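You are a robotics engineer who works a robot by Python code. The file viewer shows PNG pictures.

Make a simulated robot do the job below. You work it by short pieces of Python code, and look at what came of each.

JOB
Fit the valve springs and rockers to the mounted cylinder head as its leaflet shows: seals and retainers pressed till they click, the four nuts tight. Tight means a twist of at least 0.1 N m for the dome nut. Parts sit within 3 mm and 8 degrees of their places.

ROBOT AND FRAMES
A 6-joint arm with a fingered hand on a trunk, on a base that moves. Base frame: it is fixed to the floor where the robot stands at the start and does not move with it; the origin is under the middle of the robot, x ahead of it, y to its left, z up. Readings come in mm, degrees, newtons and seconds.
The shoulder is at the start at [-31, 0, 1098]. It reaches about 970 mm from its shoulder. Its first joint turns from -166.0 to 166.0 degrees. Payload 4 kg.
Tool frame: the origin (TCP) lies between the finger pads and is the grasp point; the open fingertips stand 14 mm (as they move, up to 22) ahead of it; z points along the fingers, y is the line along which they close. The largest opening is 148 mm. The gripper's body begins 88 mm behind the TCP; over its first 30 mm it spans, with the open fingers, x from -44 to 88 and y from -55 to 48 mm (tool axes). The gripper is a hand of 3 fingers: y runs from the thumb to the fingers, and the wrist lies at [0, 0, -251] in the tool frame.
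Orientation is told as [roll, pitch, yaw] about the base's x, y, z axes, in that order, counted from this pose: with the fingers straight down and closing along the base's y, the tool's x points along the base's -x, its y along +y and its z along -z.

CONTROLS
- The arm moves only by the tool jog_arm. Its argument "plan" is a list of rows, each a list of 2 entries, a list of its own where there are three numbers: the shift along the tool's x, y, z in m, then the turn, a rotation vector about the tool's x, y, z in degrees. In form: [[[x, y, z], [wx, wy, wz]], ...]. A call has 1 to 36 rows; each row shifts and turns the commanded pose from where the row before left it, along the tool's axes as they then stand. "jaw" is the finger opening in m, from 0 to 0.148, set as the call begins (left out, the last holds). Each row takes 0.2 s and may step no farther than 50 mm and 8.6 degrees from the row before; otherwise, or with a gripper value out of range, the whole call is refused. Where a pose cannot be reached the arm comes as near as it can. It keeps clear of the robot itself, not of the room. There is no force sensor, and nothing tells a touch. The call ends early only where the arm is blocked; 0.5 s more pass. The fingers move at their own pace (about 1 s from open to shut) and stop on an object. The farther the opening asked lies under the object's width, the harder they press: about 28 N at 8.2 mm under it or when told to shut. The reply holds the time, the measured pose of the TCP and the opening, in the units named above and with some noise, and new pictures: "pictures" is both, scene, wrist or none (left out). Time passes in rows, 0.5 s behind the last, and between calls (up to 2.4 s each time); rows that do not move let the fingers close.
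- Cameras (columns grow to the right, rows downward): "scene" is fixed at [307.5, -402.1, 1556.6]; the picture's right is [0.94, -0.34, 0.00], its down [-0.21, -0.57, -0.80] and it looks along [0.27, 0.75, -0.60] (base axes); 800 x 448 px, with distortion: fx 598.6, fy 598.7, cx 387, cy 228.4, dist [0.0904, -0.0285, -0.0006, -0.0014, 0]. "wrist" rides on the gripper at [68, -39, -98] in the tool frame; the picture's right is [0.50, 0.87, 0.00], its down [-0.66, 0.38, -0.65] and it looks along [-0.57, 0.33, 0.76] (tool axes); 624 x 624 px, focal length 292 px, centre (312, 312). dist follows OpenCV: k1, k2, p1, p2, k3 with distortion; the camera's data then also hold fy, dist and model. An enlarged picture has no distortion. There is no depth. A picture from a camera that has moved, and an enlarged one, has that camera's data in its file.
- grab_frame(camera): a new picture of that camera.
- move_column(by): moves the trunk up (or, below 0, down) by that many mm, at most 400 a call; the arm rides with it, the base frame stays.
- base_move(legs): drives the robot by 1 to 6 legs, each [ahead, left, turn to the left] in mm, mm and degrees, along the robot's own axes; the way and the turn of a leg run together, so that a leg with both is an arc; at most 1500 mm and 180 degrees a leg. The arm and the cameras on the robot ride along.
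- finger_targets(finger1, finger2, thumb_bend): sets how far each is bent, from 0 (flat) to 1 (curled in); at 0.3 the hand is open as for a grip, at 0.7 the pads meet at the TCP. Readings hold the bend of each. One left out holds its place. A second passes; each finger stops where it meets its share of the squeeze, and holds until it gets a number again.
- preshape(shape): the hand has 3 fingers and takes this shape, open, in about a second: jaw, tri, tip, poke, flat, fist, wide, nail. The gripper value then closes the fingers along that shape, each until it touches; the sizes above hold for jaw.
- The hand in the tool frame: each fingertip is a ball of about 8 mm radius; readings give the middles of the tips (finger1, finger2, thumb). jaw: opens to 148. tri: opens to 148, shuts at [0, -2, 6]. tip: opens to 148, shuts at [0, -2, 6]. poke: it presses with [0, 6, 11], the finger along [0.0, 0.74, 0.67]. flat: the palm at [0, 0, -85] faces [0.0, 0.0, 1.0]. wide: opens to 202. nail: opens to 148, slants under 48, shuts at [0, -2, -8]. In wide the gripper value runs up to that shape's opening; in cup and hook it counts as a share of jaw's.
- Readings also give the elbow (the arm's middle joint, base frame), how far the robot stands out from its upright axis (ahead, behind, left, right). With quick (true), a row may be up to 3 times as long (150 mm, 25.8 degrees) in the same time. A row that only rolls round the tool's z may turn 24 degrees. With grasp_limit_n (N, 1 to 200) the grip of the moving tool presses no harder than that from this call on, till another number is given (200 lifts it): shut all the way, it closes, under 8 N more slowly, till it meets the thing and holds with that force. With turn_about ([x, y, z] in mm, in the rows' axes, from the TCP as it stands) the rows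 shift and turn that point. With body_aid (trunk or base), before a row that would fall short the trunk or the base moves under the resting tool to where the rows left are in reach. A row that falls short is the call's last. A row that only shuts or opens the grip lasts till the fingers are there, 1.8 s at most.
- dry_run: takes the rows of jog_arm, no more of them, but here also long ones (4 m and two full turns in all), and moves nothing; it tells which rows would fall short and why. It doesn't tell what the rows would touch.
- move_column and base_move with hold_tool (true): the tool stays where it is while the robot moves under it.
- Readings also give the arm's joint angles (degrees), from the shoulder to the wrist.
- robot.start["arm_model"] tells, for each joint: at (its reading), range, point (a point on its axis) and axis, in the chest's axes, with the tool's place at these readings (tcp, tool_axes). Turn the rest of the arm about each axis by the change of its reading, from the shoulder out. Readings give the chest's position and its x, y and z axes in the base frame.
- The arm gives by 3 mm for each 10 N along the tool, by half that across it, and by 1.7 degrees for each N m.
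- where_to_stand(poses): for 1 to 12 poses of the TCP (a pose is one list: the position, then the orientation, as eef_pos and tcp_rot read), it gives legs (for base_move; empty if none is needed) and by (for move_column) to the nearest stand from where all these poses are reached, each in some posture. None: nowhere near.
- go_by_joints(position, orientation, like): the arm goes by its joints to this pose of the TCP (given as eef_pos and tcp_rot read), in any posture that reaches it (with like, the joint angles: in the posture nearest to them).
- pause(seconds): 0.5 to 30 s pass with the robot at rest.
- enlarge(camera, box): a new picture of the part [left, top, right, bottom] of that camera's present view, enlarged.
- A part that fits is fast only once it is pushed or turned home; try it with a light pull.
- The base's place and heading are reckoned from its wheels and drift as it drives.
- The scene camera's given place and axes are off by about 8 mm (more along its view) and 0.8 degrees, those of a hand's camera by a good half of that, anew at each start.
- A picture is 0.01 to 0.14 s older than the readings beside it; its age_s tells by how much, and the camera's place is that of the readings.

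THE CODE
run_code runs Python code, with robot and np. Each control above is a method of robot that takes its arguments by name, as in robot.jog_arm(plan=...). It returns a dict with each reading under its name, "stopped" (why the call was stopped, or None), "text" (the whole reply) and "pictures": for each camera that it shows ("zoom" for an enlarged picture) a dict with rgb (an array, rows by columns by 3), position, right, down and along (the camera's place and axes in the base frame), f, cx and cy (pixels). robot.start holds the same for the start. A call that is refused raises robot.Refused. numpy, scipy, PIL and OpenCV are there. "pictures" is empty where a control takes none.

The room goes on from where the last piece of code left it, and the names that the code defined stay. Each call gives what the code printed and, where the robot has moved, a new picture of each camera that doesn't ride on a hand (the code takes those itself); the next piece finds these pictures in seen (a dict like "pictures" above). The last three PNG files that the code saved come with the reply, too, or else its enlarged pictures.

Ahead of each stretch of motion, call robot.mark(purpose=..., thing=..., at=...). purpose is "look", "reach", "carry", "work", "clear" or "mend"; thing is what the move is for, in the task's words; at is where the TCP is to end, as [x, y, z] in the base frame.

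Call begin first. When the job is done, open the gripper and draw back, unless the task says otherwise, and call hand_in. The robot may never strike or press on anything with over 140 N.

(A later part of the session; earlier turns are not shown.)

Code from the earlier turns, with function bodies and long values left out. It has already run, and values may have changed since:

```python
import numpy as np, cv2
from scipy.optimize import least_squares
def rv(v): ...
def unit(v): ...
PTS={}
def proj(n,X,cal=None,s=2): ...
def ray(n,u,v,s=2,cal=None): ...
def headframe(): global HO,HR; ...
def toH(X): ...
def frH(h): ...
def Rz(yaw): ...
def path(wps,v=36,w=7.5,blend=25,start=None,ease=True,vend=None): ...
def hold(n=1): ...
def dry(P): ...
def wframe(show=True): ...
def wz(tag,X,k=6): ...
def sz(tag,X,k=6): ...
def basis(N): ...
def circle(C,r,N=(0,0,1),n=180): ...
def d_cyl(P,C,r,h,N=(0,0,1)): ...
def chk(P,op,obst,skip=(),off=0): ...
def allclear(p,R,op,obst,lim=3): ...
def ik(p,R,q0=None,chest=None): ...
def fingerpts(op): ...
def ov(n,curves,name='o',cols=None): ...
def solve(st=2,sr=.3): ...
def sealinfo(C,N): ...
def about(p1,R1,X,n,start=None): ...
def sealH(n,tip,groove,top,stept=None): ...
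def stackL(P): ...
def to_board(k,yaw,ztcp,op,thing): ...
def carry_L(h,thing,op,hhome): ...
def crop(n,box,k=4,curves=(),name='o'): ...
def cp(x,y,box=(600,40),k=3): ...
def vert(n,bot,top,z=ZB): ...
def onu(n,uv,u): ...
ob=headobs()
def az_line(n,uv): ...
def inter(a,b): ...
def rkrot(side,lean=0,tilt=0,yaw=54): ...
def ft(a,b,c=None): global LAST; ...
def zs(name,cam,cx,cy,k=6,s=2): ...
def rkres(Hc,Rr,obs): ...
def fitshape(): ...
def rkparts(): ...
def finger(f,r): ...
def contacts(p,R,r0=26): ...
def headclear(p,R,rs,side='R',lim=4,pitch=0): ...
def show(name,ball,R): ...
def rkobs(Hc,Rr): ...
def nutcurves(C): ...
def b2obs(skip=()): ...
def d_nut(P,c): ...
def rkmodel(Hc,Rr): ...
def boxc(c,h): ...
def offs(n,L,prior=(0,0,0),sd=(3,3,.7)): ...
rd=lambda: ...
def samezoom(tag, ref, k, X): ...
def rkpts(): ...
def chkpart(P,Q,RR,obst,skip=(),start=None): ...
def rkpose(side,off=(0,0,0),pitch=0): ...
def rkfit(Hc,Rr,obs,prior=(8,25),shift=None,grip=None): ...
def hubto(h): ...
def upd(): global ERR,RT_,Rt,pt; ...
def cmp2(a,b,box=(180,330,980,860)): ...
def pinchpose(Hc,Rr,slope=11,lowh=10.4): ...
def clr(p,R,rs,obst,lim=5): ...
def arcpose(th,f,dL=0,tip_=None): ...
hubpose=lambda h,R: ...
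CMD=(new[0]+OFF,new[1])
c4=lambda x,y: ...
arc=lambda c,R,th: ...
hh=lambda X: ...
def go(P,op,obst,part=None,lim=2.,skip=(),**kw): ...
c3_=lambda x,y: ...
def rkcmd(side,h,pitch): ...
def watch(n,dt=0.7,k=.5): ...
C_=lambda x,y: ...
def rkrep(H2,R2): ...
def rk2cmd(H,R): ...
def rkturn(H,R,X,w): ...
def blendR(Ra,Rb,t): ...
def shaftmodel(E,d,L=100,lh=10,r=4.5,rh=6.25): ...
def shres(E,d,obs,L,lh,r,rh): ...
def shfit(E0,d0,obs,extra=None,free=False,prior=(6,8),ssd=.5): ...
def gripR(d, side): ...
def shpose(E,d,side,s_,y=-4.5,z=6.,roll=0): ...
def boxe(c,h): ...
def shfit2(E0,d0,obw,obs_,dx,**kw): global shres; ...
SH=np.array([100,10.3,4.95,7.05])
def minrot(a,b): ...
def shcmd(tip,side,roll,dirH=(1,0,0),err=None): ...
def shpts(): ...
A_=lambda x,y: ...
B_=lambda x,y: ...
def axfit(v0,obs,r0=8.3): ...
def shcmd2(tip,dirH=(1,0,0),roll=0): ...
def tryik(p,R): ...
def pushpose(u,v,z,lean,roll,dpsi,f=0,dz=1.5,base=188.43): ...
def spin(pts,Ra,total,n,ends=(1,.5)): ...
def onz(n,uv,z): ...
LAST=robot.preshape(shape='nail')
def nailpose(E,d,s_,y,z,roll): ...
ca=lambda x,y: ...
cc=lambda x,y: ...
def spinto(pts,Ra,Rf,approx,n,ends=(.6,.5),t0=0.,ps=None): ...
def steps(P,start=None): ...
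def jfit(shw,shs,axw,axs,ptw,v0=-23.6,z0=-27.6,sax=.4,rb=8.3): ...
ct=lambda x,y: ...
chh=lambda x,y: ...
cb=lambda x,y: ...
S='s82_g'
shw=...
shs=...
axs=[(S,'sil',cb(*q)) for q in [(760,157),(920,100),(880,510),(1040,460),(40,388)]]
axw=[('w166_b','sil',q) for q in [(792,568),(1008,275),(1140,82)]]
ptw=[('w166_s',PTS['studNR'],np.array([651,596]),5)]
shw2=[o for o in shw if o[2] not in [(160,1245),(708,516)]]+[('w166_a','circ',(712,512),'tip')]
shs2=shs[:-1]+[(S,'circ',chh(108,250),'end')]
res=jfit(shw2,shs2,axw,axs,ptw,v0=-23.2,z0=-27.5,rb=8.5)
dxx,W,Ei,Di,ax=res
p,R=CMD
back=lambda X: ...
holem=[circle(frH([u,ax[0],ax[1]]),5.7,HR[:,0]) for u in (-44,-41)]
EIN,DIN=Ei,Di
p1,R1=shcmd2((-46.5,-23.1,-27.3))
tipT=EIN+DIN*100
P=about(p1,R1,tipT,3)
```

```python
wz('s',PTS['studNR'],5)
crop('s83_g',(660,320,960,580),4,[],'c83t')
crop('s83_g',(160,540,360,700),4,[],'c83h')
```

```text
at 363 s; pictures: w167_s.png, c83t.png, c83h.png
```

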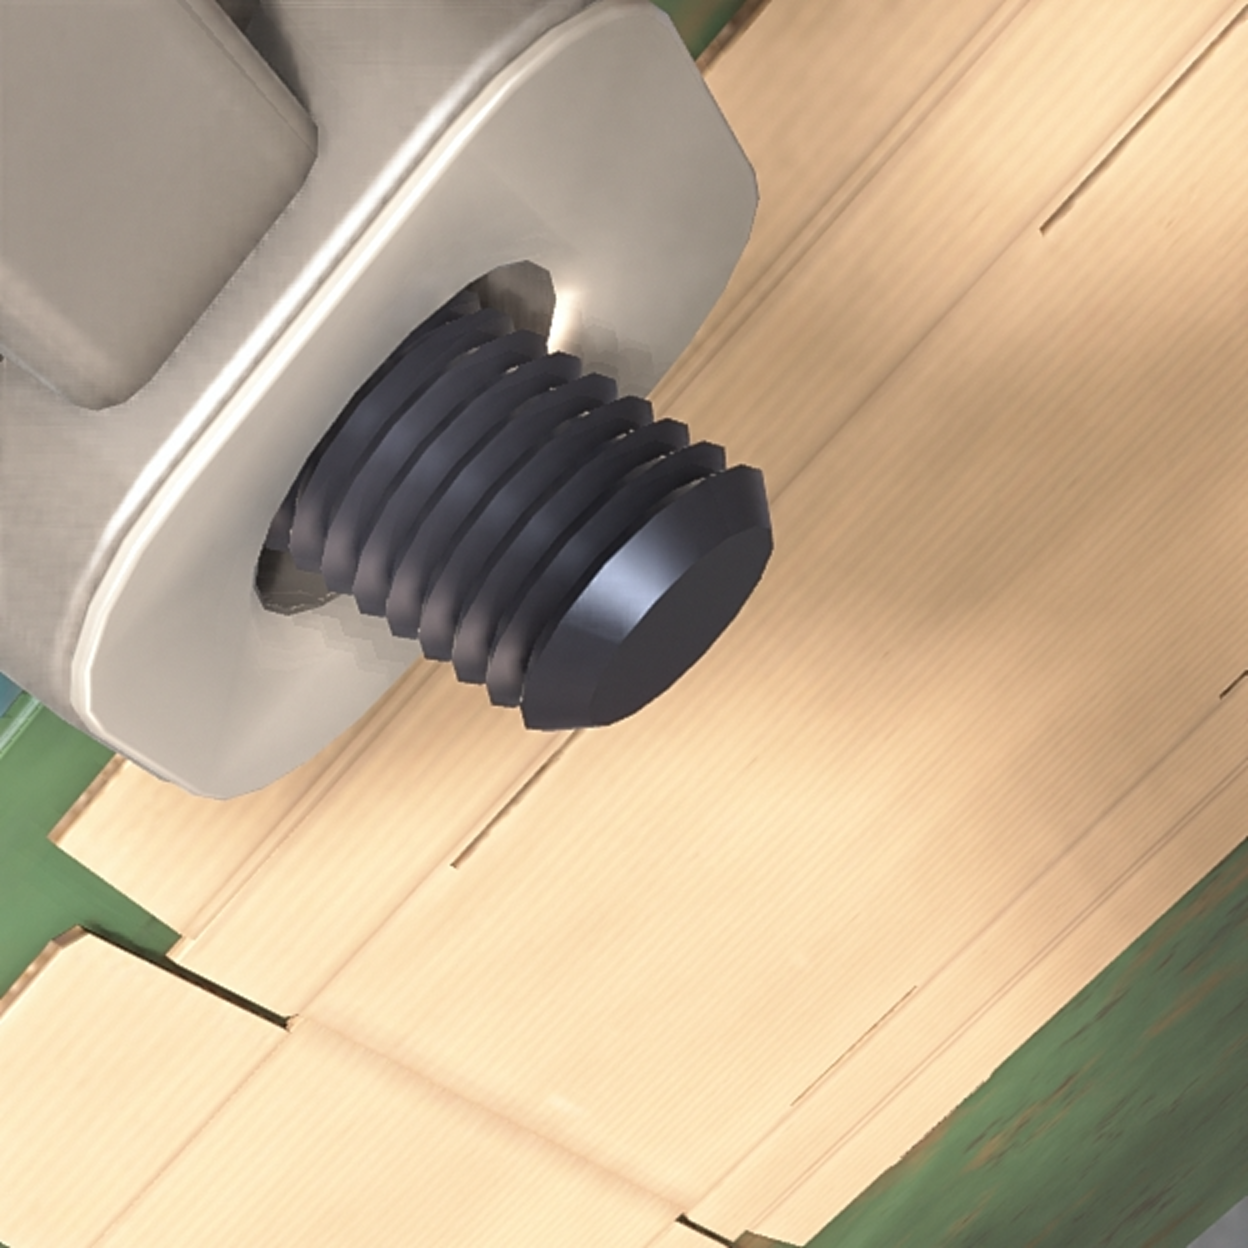

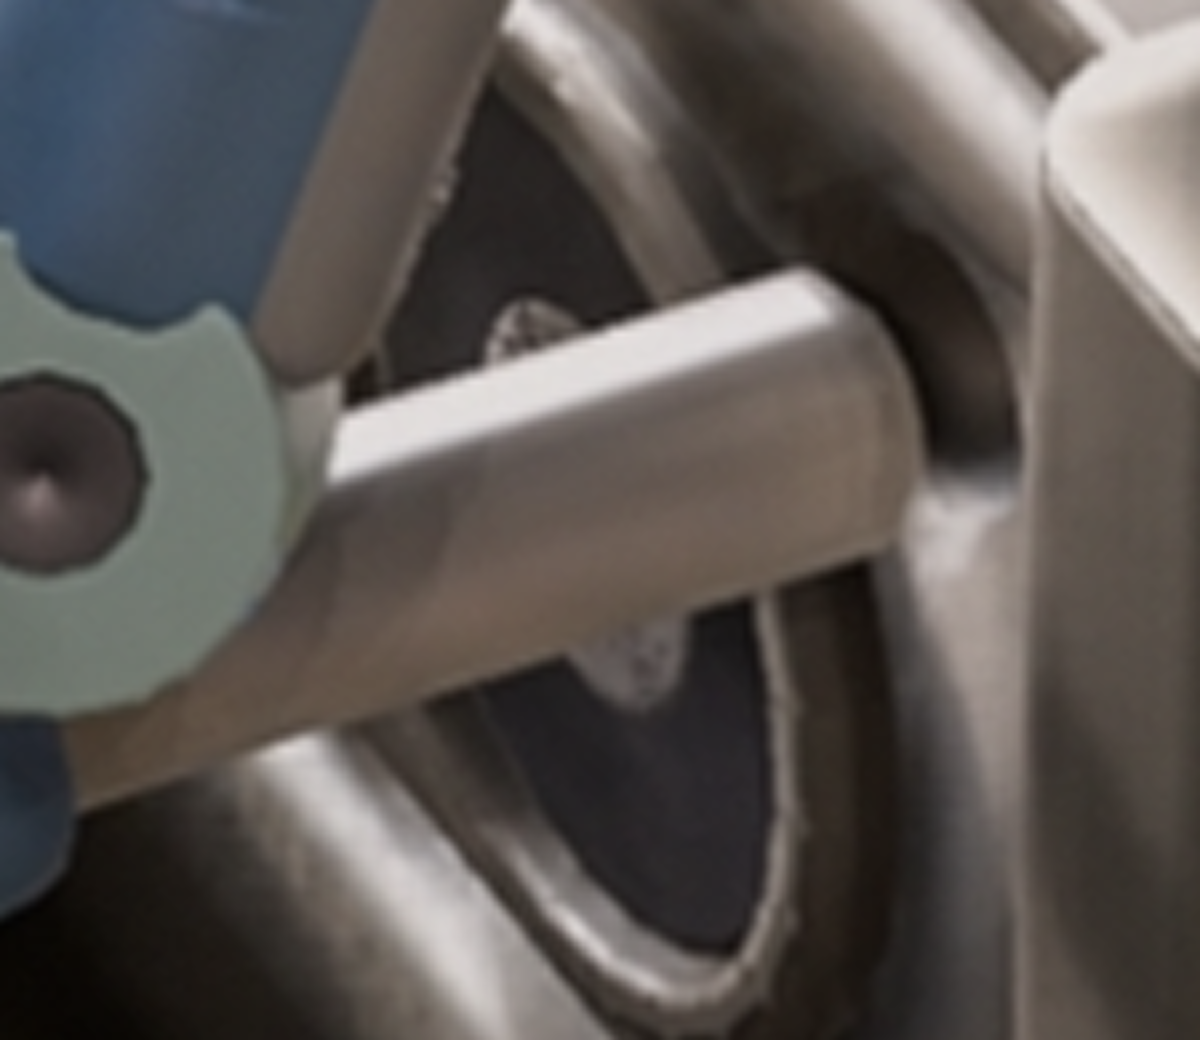

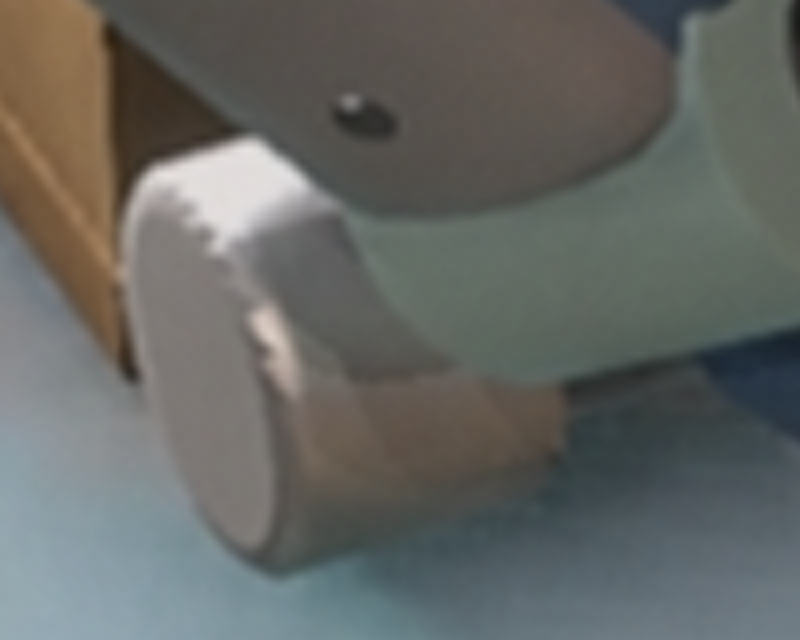

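```python
S='s83_g'; ct=lambda x,y:cp(x,y,(660,320),4); chh=lambda x,y:cp(x,y,(160,540),4)
shw3=[('w167_a','sil',q) for q in [(558,525),(349,865),(300,941),(178,1135),(720,636),(370,1157),(545,898)]]+[('w167_a','circ',(660,552),'tip')]
shs3=[(S,'sil',ct(*q)) for q in [(345,413),(560,343),(780,272),(80,810),(400,703),(740,600)]]+[(S,'circ',ct(920,410),'tip')]+[(S,'silh',chh(*q)) for q in [(220,144),(310,570)]]+[(S,'circ',chh(125,270),'end')]
axw3=[('w167_a','sil',q) for q in [(1092,287),(1160,195),(1235,92)]]
res=jfit(shw3,shs3,axw3,axs,[('w167_s',PTS['studNR'],np.array([684,626]),5)],v0=-23.0,z0=-27.5,rb=8.6)
```

```text
res [-0.7 -0.2  0.9  2.4 -0.6  2.   1.1 -0.3  0.1  0.4  0.6  0.4 -0.3  1.4  2.1  0.2 -0.1  1.5 -0.2  0.   0.1 -0.5  1.4 -0.4  0.4 -0.7  0.5 -0. ]
dx(H) [-0.94 -0.88 -1.2 ] dw [-0.09  0.27  0.33] axis -22.9 -27.45 rb 8.72 sd [0.15 0.61 0.36 0.3  0.27 0.26 0.08 0.29 0.61 0.28 0.18 0.15 0.14 0.06]
EIN [-35.69  -4.76  -7.37] DIN [1.   0.   0.05] head [-146.67  -22.36  -27.81] tip [-46.68 -22.19 -28.2 ] dir [57.3   0.1  -0.22]
at 363 s; pictures: none, as the robot has not moved
```

```python
p0,R1=CMD[0].copy(),CMD[1].copy()
lat=HR@np.array([0,-.4,.55])
P=[(p0+lat+HR[:,0]*s,R1) for s in (1.5,4,7,11,15.5,19,21)]
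print(allclear(P[-1][0]+res[0],R1,8,ob,4),allclear(P[-1][0]+res[0],R1,21,ob,4))
r=go(P,8,ob,lim=1)
print(LAST['fingertips'],rd()@HR)
wframe(False); wz('a',frH([-70,-23.6,-27.5]),2); sz('g',frH([-60,-23.6,-27.5]),6)
```

```text
[] ['towerNR:f0.0 3.7', 'studNR:f0.1 3.3']
rows 7 least clearance (7.0, 'towerNR:f0.0', 6)
t 364.4 pos [542.9 289.3 954.4] rot [35.1, 2.4, -169.9] grip 9.2 | meas-cmd (tool) [-0.55  0.62  1.56] [-0.05 -0.02 -0.17] stopped None
[[8.8, 5.6, -9.9], [-5.2, 5.1, -8.6], [-1.0, -15.5, -8.7]] [ 0.66 -0.58 -0.74]
frame w168
s84_g
at 364 s; pictures: scene, w168_a.png, s84_g.png
```

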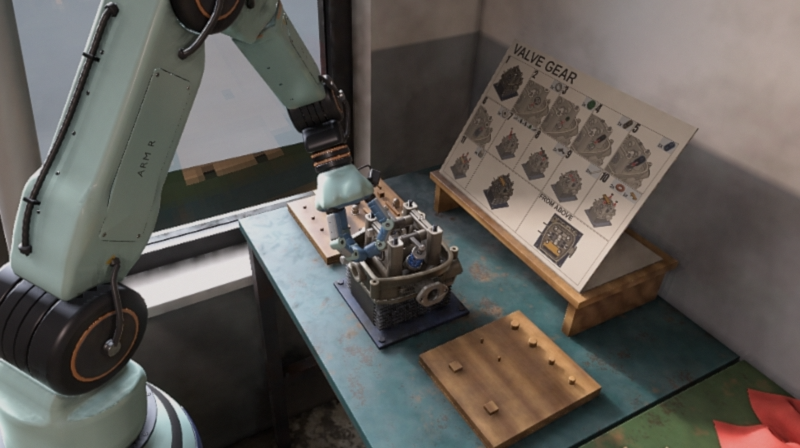

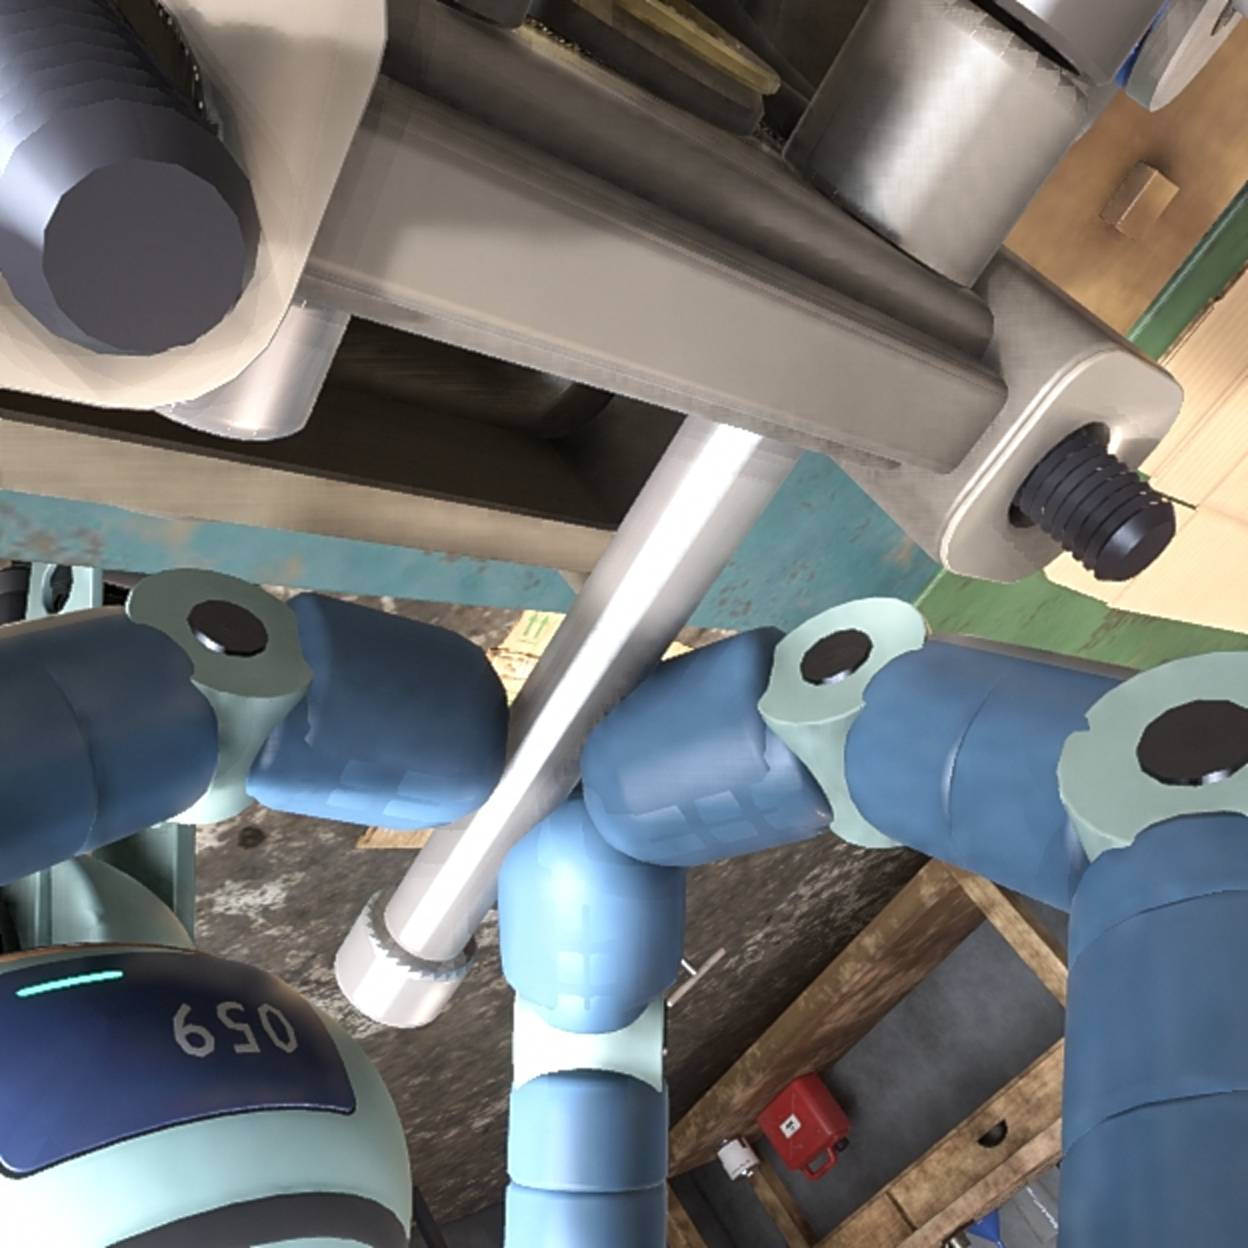

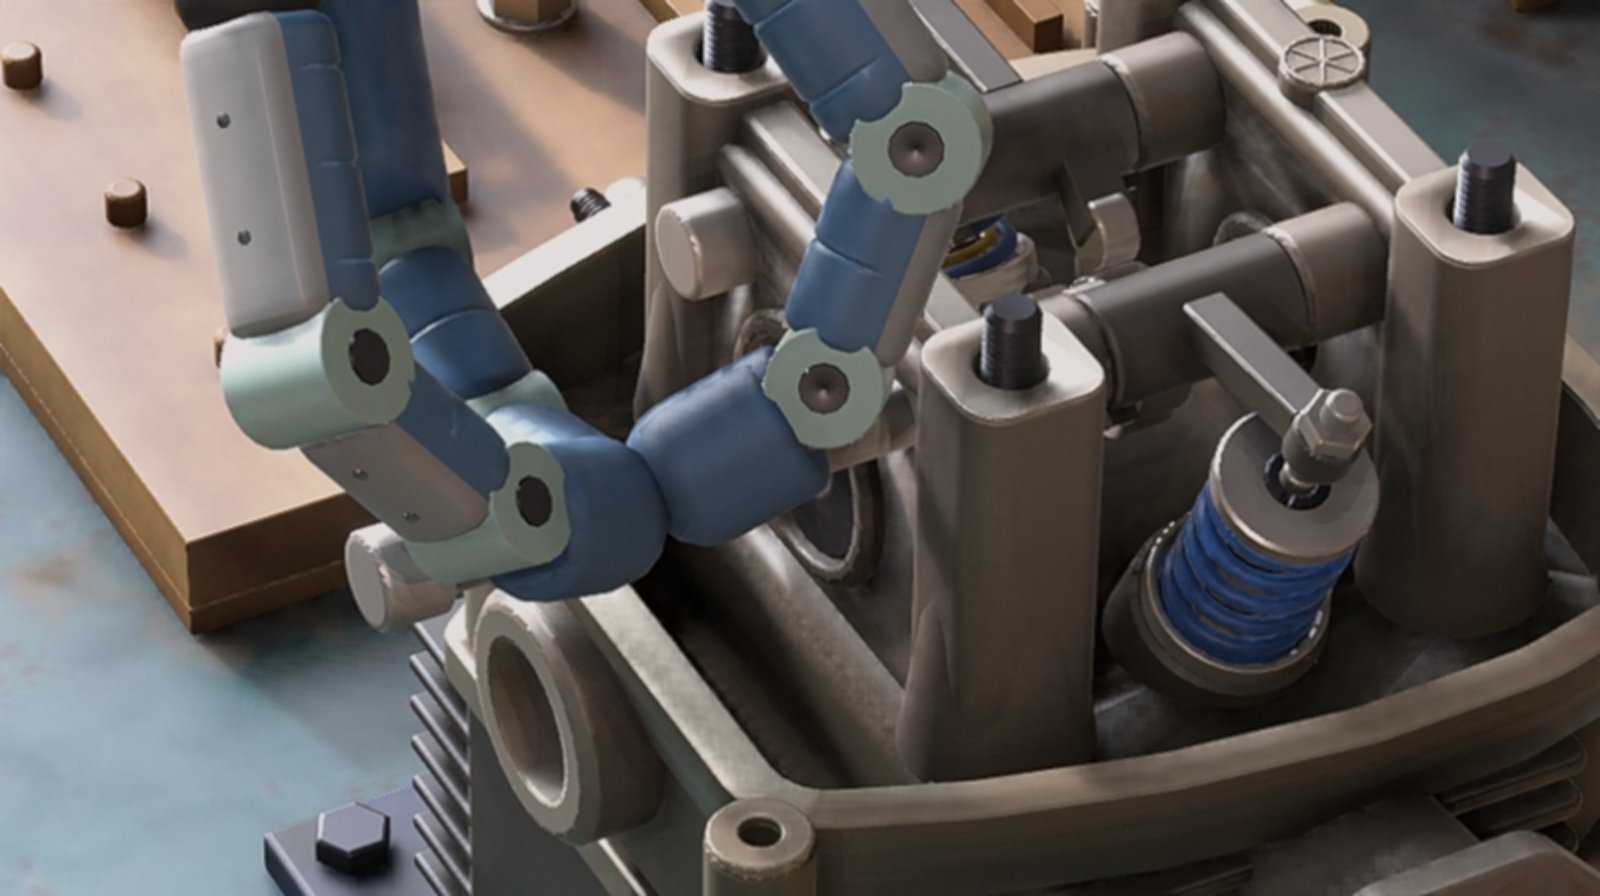

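```python
KN=np.array([np.cos(np.radians(30))*27.3,27.3*.5,-14.5])
def pushN(u,v,z,lean,roll,dpsi):
    R=rv(HR[:,0]*roll)@rv(HR[:,1]*-lean)@Rz(188.43+dpsi)
    return frH([u-8.5,v,z])-R@KN,R
print(toH(CMD[0]))
for lean,roll,dpsi in [(15,0,30),(20,0,30),(25,0,30),(25,-10,25),(30,-10,25),(30,0,30),(25,-15,25)]:
    for z in (-27.5,-25):
        p,R=pushN(-55,-22.9,z,lean,roll,dpsi); print(lean,roll,dpsi,z,toH(p).round(0),allclear(p,R,-4,ob,6),ik(p,R))
for lean in (0,5,10,15,20):
    p,R=pushN(-132,-22.9,-32,lean,-10,25); print(lean,toH(p).round(0),allclear(p,R,-4,ob,6),ik(p,R))
```

```text
[-88.7  -28.83 -27.96]
15 0 30 -27.5 [-86. -23. -49.] ['towerNR:f0.1 3.3', 'wall-1:f0.1 1.9'] (array([-27.1,   7.6,   0. , 131.8, -26. ,  20.1, 101.6]), 0.0)
15 0 30 -25 [-86. -23. -46.] ['towerNR:f0.1 4.2', 'wall-1:f0.1 3.1'] (array([-27.1,   7.3,   0. , 131.7, -25.5,  20.5, 101.1]), 0.0)
20 0 30 -27.5 [-84. -23. -50.] ['towerNR:f0.1 4.6', 'wall-1:f0.1 3.8'] (array([-28. ,   6.9,   0. , 135.3, -45.1,  15. , 121.1]), 0.0)
20 0 30 -25 [-84. -23. -48.] ['towerNR:f0.1 5.4', 'wall-1:f0.1 4.8'] (array([-28.1,   6.6,   0. , 135.2, -43.9,  15.3, 120. ]), 0.0)
25 0 30 -27.5 [-82. -23. -52.] ['towerNR:f0.1 5.9', 'wall-1:f0.1 5.6', 'rim:f1.0 4.4'] (array([-29. ,   6.7,   0. , 138.7, -77.5,  12.8, 154.2]), 0.0)
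25 0 30 -25 [-82. -23. -50.] [] (array([-29.1,   6.4,   0. , 138.6, -75.5,  12.9, 152.1]), 0.0)
25 -10 25 -27.5 [-82. -25. -52.] ['wall-1:f0.1 5.6', 'rim:f2.0 3.4'] (array([-35.2,   9.3,   0. , 136.2, -73.8,  25.2, 156.5]), 0.0)
25 -10 25 -25 [-82. -25. -50.] ['rim:f2.0 5.7'] (array([-35.2,   8.9,   0. , 136.2, -72.8,  25.4, 155.5]), 0.0)
30 -10 25 -27.5 [-80. -25. -54.] ['rim:f2.0 0.9'] (array([-36.1,   9.6,   0. , 139.4, -91.8,  26.2, 175. ]), 0.0)
30 -10 25 -25 [-80. -25. -51.] ['rim:f2.0 3.2'] (array([-36.1,   9.2,   0. , 139.4, -90.8,  26.2, 173.9]), 0.0)
30 0 30 -27.5 [-80. -23. -54.] ['rim:f2.0 1.8'] (array([ -30. ,    7.1,    0. ,  141.9, -110.2,   15.5,  187.6]), 0.0)
30 0 30 -25 [-80. -23. -51.] ['rim:f2.0 4.1'] (array([ -30.1,    6.7,    0. ,  141.8, -108.5,   15.3,  185.8]), 0.0)
25 -15 25 -27.5 [-82. -27. -52.] ['wall-1:f0.1 5.6', 'rim:f2.0 3.1'] (array([-37.7,  10.9,   0. , 135. , -72.9,  31. , 155.8]), 0.0)
25 -15 25 -25 [-82. -27. -49.] ['rim:f2.0 5.4'] (array([-37.8,  10.5,   0. , 134.9, -72.1,  31.2, 155. ]), 0.0)
0 [-168.  -23.  -47.] [] (array([-34.9,   7.4,   0. , 131.5, -21.9,  40.5, 109.2]), 0.0)
5 [-166.  -23.  -49.] [] (array([-36.4,   5.8,   0. , 134.9, -29. ,  35.8, 116.7]), 0.0)
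10 [-165.  -24.  -51.] [] (array([-37.9,   4.7,   0. , 138.3, -38.3,  31.7, 126.6]), 0.0)
15 [-163.  -24.  -53.] [] (array([-39.5,   3.9,   0. , 141.7, -50.5,  28.6, 139.5]), 0.0)
20 [-161.  -25.  -55.] [] (array([-41.1,   3.6,   0. , 144.9, -65.5,  27.1, 155.3]), 0.0)
at 364 s; pictures: none, as the robot has not moved
```

```python
p0,R1=CMD[0].copy(),CMD[1].copy()
robot.mark(purpose='clear',thing='second rocker shaft',at=(p0-R1[:,2]*20-HR[:,0]*6).round(0).tolist())
P=hold(3)+[(p0-R1[:,2]*s-HR[:,0]*b,R1) for s,b in ((3,0),(9,.5),(16,3),(21,9))]
r=go(P,22,ob,lim=1,jaw=0.022)
print(LAST['fingertips'],rd()@HR)
wframe(False); wz('a',frH([-85,-23.6,-29]),2); sz('g',frH([-60,-23.6,-27.5]),6)
```

```text
rows 7 least clearance (2.9, 'studNR:f0.1', 0)
t 366.9 pos [530.9 300.4 970.9] rot [35.0, 2.4, -169.8] grip 21.8 | meas-cmd (tool) [-0.73 -0.34  1.7 ] [ 0.06  0.04 -0.25] stopped None
[[17.2, 9.1, -7.7], [-16.4, 8.5, -8.3], [-0.1, -19.1, -8.2]] [ 0.5   0.13 -1.42]
frame w169
s85_g
at 367 s; pictures: scene, w169_a.png, s85_g.png
```

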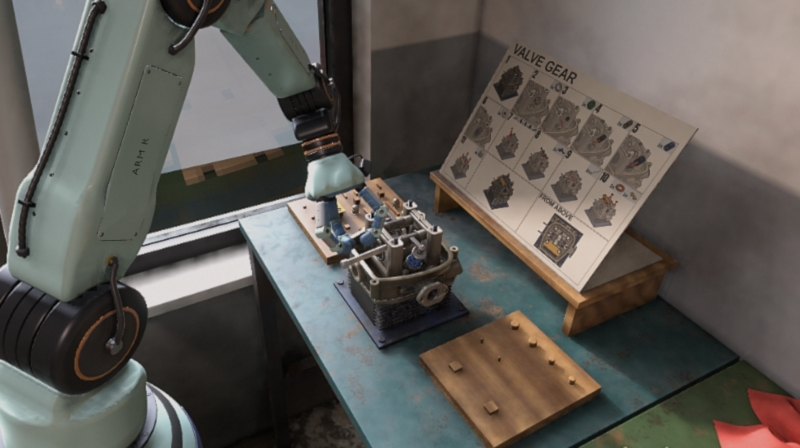

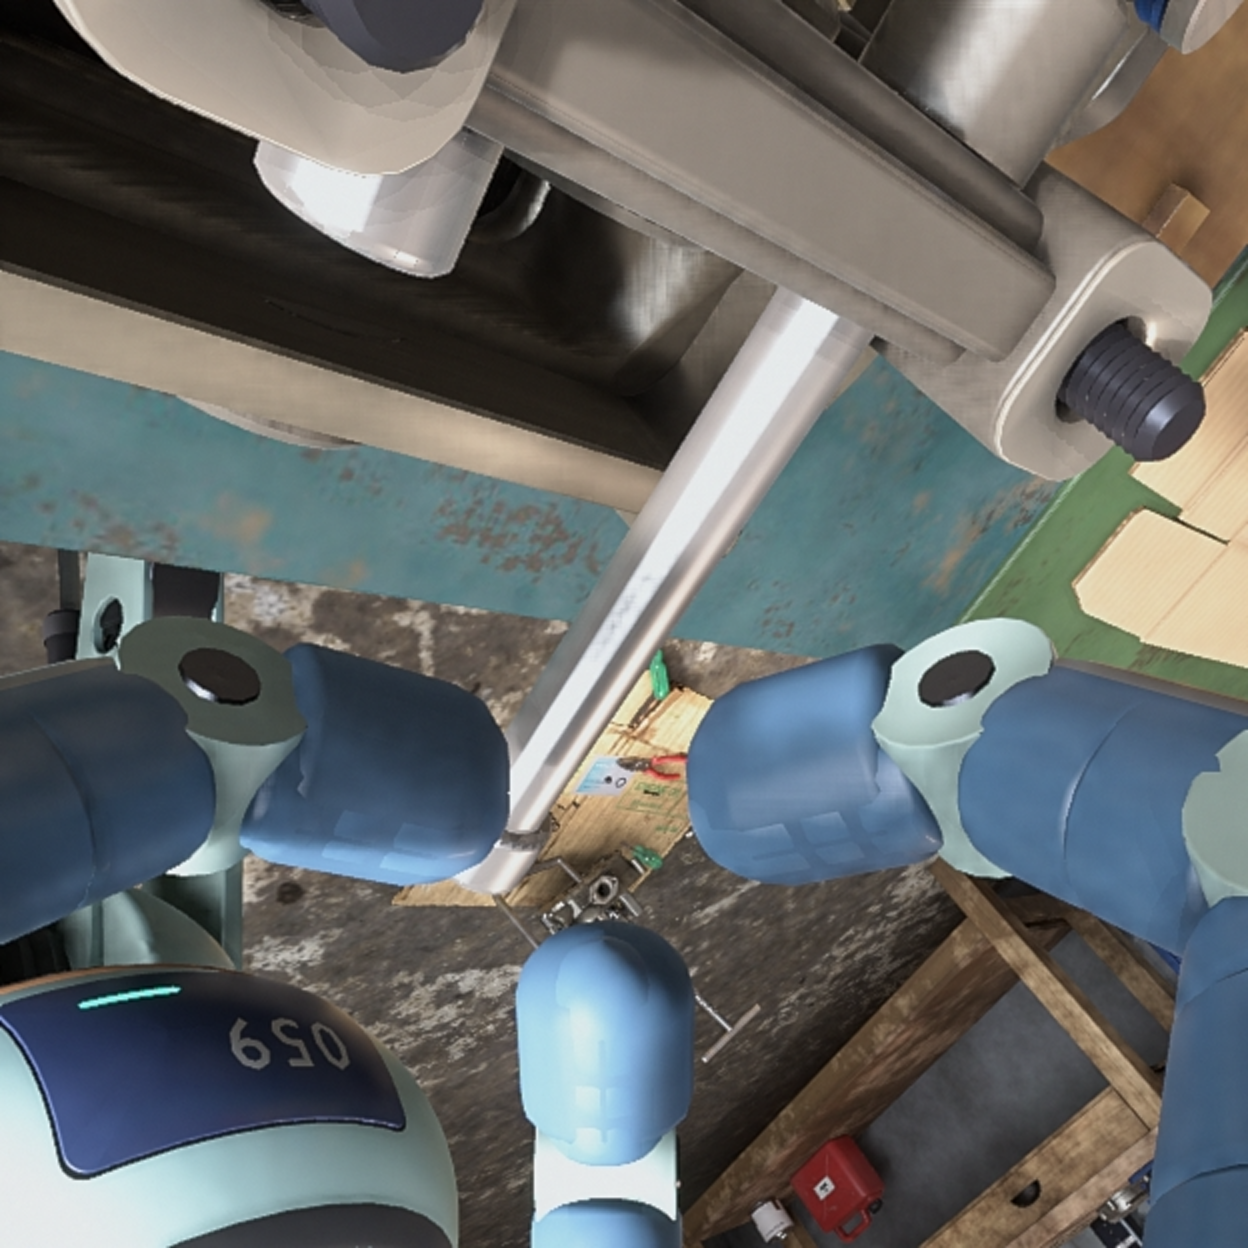

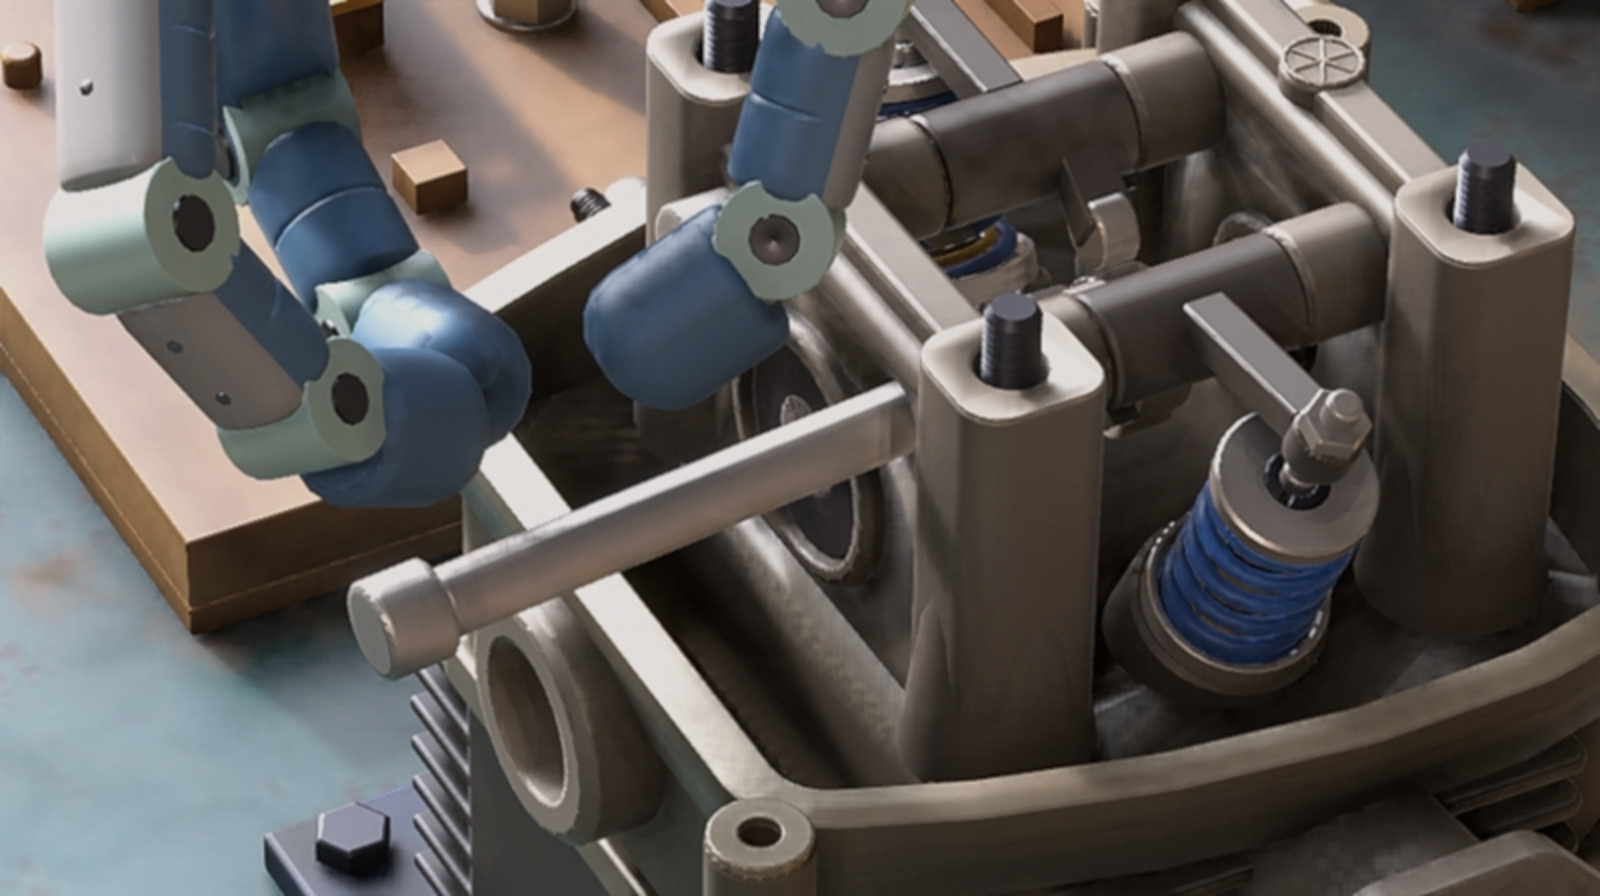

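```python
c,d=ray('s85_g',369,632); c=toH(c); d=d@HR; Eh=c+d*(-22.9-c[1])/d[1]; print(Eh)
dsh=unit(np.array([-36,-22.9,-27.7])-Eh); 
obS={**ob,'shaftR':(lambda P,E=frH(Eh),d=HR@dsh:np.minimum(d_cyl(P,E,7.05,10.3,d),d_cyl(P,E,5,100,d)))}
LN=(18,-10,28)
pb,Rb=pushN(Eh[0]-6,-22.9,Eh[2]+1.5,*LN); pb=pb-np.array([0,0,-1.2]); print(toH(pb))
Rm=blendR(CMD[1],Rb,.75)
wps=[(frH([-150,-19,-14]),Rm),(pb+HR@[-5,0,14],Rb),(pb,Rb)]
P=path(wps,v=22,w=7.5,blend=14)
print([toH(p).round(0).tolist() for p,_ in P],steps(P))
chk(P,-4,obS); chk(P[:4],22,obS); dry(P)
```

```text
[-123.89  -22.9   -35.75]
[-159.85  -25.82  -55.1 ]
[[-103.0, -17.0, -11.0], [-115.0, -17.0, -12.0], [-127.0, -18.0, -13.0], [-139.0, -19.0, -13.0], [-151.0, -20.0, -18.0], [-160.0, -24.0, -33.0], [-162.0, -26.0, -49.0], [-160.0, -26.0, -55.0]] (np.float64(17.923438548009067), np.float64(6.705648378653482))
rows 8 least clearance (1.5, 'shaftR:f0.1', 7)
rows 4 least clearance (18.1, 'shaftR:f2.0', 1)
every row is in reach
at 367 s; pictures: scene
```

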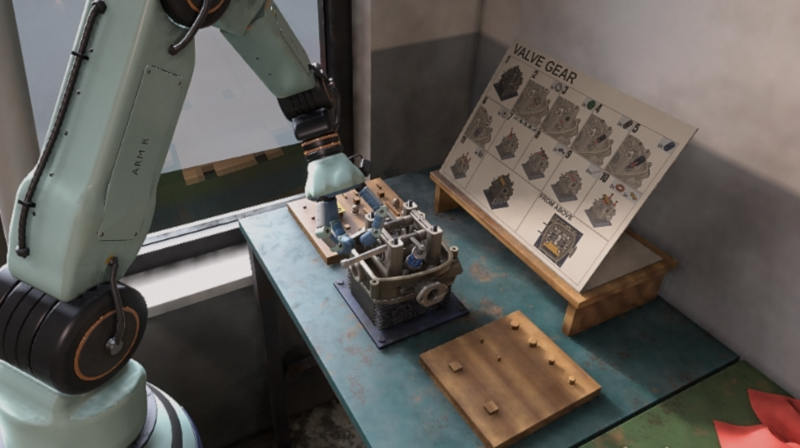

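```python
def pushN2(E,z,gap=0,LN=(20,-10,28)):
    p,R=pushN(E[0]-4,E[1],z,*LN); Q,RR=fingerpts(-4); Q=Q[:36]; RR=RR[:36]; Eb=frH(E)
    for i in range(6): p=p+HR[:,0]*((d_cyl(p+Q@R.T,Eb,6.8,10,HR[:,0])-RR).min())
    return p-HR[:,0]*gap,R
pe,Re=pushN2([-55,-22.9,-28.2],-27); print(toH(pe),allclear(pe,Re,-4,ob,8),ik(pe,Re))
pb,Rb=pushN2(Eh,Eh[2]+1.2,4); pb=pb+[0,0,1.2]; print(toH(pb),ik(pb,Rb))
wps=[(frH([-152,-19,-15]),blendR(CMD[1],Rb,.75)),(pb+HR@[-4,0,14],Rb),(pb,Rb)]
P=path(wps,v=22,w=7.5,blend=14)
robot.mark(purpose='reach',thing='second rocker shaft',at=pb.round(0).tolist())
r=go(P,-4,obS,jaw=0.0,grasp_limit_n=15)
print(LAST['fingertips'],rd()@HR,LAST['joint angles'])
wframe(False); wz('a',frH(Eh),3); sz('g',frH([-85,-23.6,-27.5]),6)
```

```text
[-88.03 -25.95 -49.77] ['wall-1:f0.1 7.4'] (array([-34.3,   8.9,   0. , 133.6, -57. ,  26.6, 136.5]), 0.0)
[-160.92  -25.95  -56.12] (array([-40.8,   3.7,   0. , 145. , -66.1,  26.9, 152.6]), 0.0)
rows 8 least clearance (3.5, 'shaftR:f0.1', 7)
t 369.0 pos [469.9 281.5 926. ] rot [18.3, 12.3, -140.0] grip 0.0 | meas-cmd (tool) [-2.28  0.03  0.76] [ 0.25 -0.23  0.18] stopped None
[[6.1, 3.3, -8.3], [-5.0, 3.2, -7.9], [-0.8, -5.6, -7.9]] [-0.48 -0.48 -0.99] [-40.7, 3.5, 0.0, 145.5, -66.2, 26.6, 152.8]
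frame w170
s86_g
at 369 s; pictures: scene, w170_a.png, s86_g.png
```

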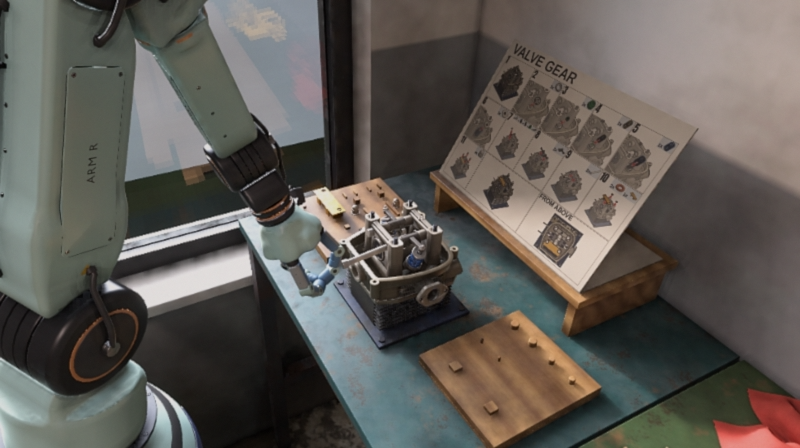

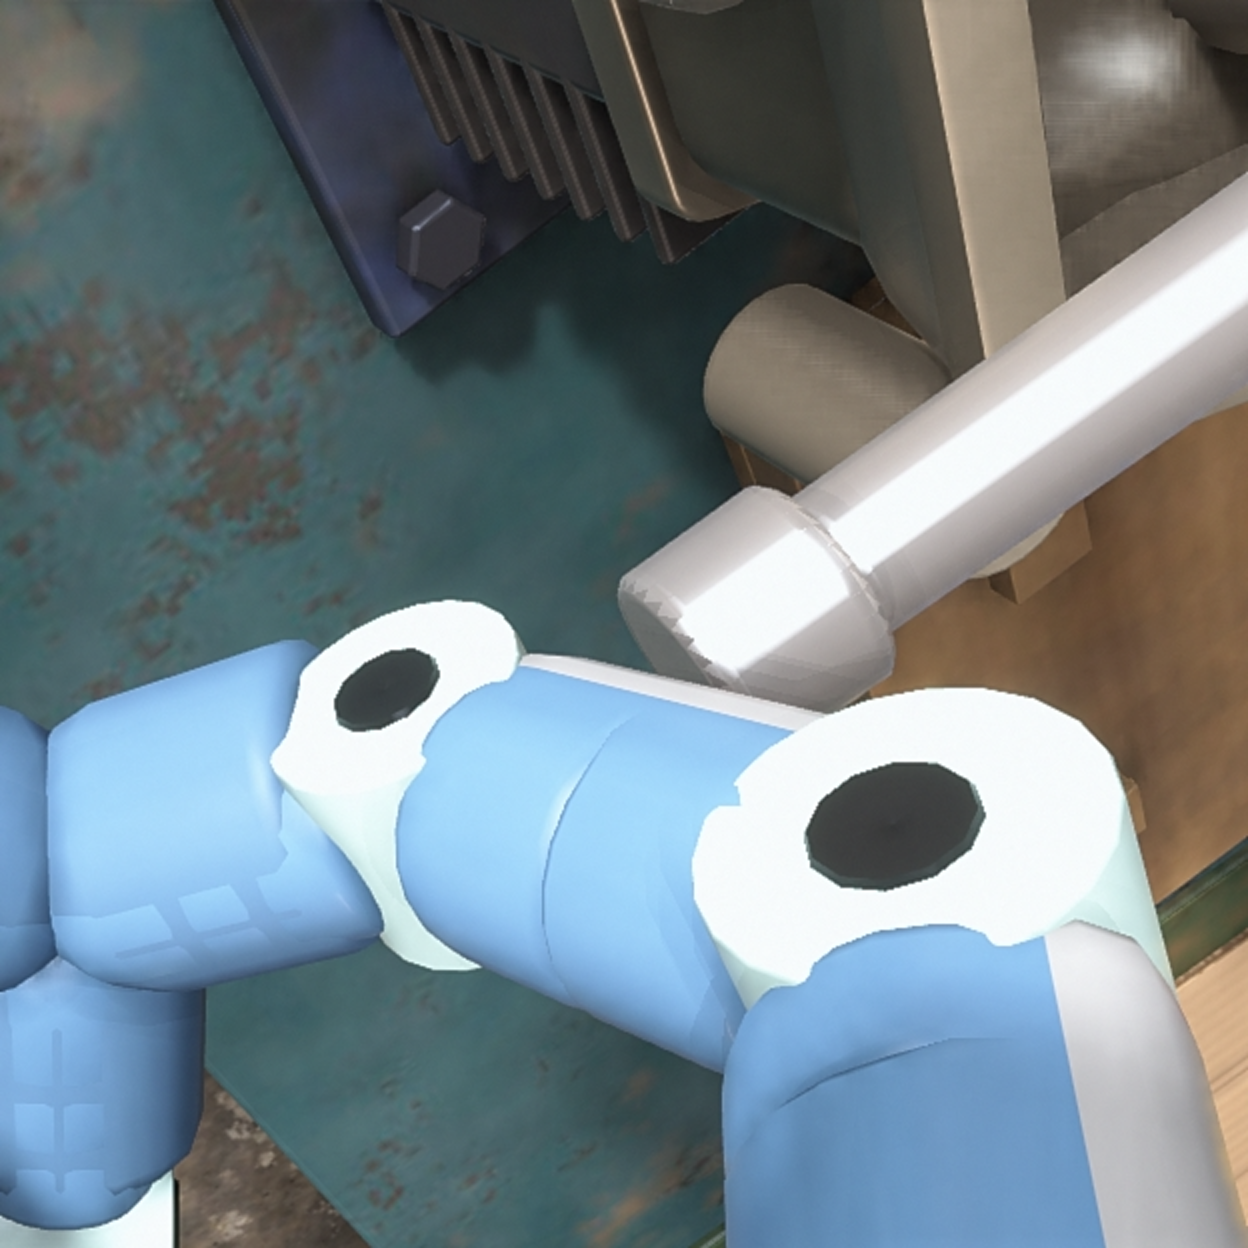

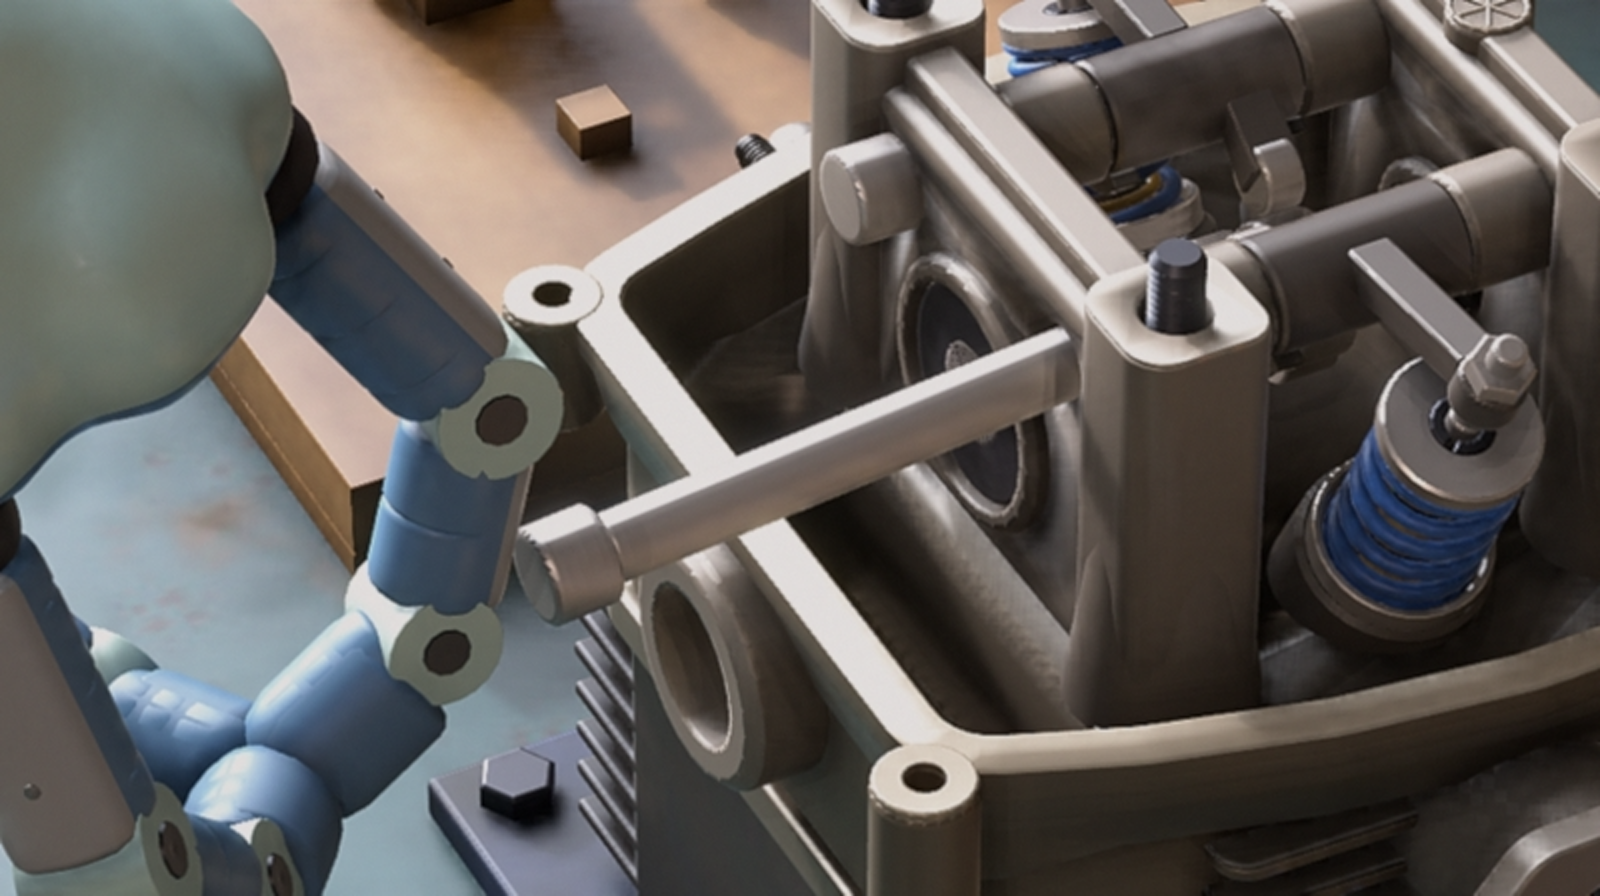

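```python
p,R=CMD; e1=np.array([np.cos(np.radians(30)),.5,0]); t1=np.array([-.5,np.cos(np.radians(30)),0])
dxx=rd()
# the axle caps of the knuckle and of the middle joint: camera side in the hand picture, far side in the scene picture
def onplane(n,uv,P0,N): c,d=ray(n,*uv); return c+d*((P0-c)@N)/(d@N)
for nm,uw,us in (('knuckle',(387,689),(447,652)),('pip',(895,825),(501,419))):
    for hw in (8,9):
        a=(onplane('w170_a',uw,p-R@t1*hw,R@t1)-p)@R; b=(onplane('s86_g',us,p+dxx+R@t1*hw,R@t1)-p-dxx)@R
        print(nm,hw,'wrist r,z',round(a@e1,1),round(a[2],1),'scene r,z',round(b@e1,1),round(b[2],1))
ow=[('w170_a','sil',q) for q in [(795,495),(1067,300),(1245,178),(895,627),(1180,430)]]+[('w170_a','silh',q) for q in [(690,528),(850,700)]]+[('w170_a','circ',(622,600),'end')]
os_=[('s86_g','sil',q) for q in [(600,513),(850,408),(1060,328),(625,580),(900,450),(1075,398)]]+[('s86_g','pt',(535,577),0)]
E_,d_=shfit2(frH(Eh),HR@dsh,ow,os_,dxx)
print('true head',toH(E_+dxx),'knuckle',toH(p+dxx+R@KN),'link',(R@unit(e1*23+[0,0,-26.5]))@HR)
```

```text
knuckle 8 wrist r,z 28.5 -13.0 scene r,z 27.1 -12.1
knuckle 9 wrist r,z 28.8 -14.5 scene r,z 27.0 -12.9
pip 8 wrist r,z 49.5 -39.1 scene r,z 48.2 -38.4
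pip 9 wrist r,z 49.4 -40.1 scene r,z 48.1 -39.1
res [ -0.4   0.7  -0.9  -0.3  -0.5  -1.1  -0.9   0.1  -3.8  -0.8  -5.8   0.3 -15.2   3.3  -0.5  -0.9] sd [0.2  0.31 0.29 0.15 0.15] shift [0.1 0.4 0.2] dims [100.    10.3    4.95   7.05]
head [-124.61  -25.61  -32.12] tip [-24.89 -22.79 -25.22] dir [1.   0.03 0.07]
true head [-125.09  -26.09  -33.1 ] knuckle [-140.72  -23.38  -34.33] link [0.36 0.14 0.92]
at 369 s; pictures: none, as the robot has not moved
```

```python
crop('s86_g',(490,300,1110,660),2,[c+dxx for c in shaftmodel(E_,d_,*SH)],'c86')
os_=[('s86_g','sil',q) for q in [(850,408),(1060,328),(625,580)]]+[('s86_g','pt',(535,577),0)]
E_,d_=shfit2(frH(Eh),HR@dsh,ow,os_,dxx); print(toH(E_+dxx))
```

```text
res [-0.4  0.7 -0.8 -0.3 -0.4 -1.  -0.8  0.1  2.  -1.3 -0.4 -0.4 -0.8] sd [0.2  0.31 0.29 0.15 0.16] shift [0.1 0.3 0.3] dims [100.    10.3    4.95   7.05]
head [-124.65  -25.59  -32.1 ] tip [-24.88 -23.33 -25.71] dir [1.   0.02 0.06]
[-125.13  -26.07  -33.09]
at 369 s; pictures: c86.png
```

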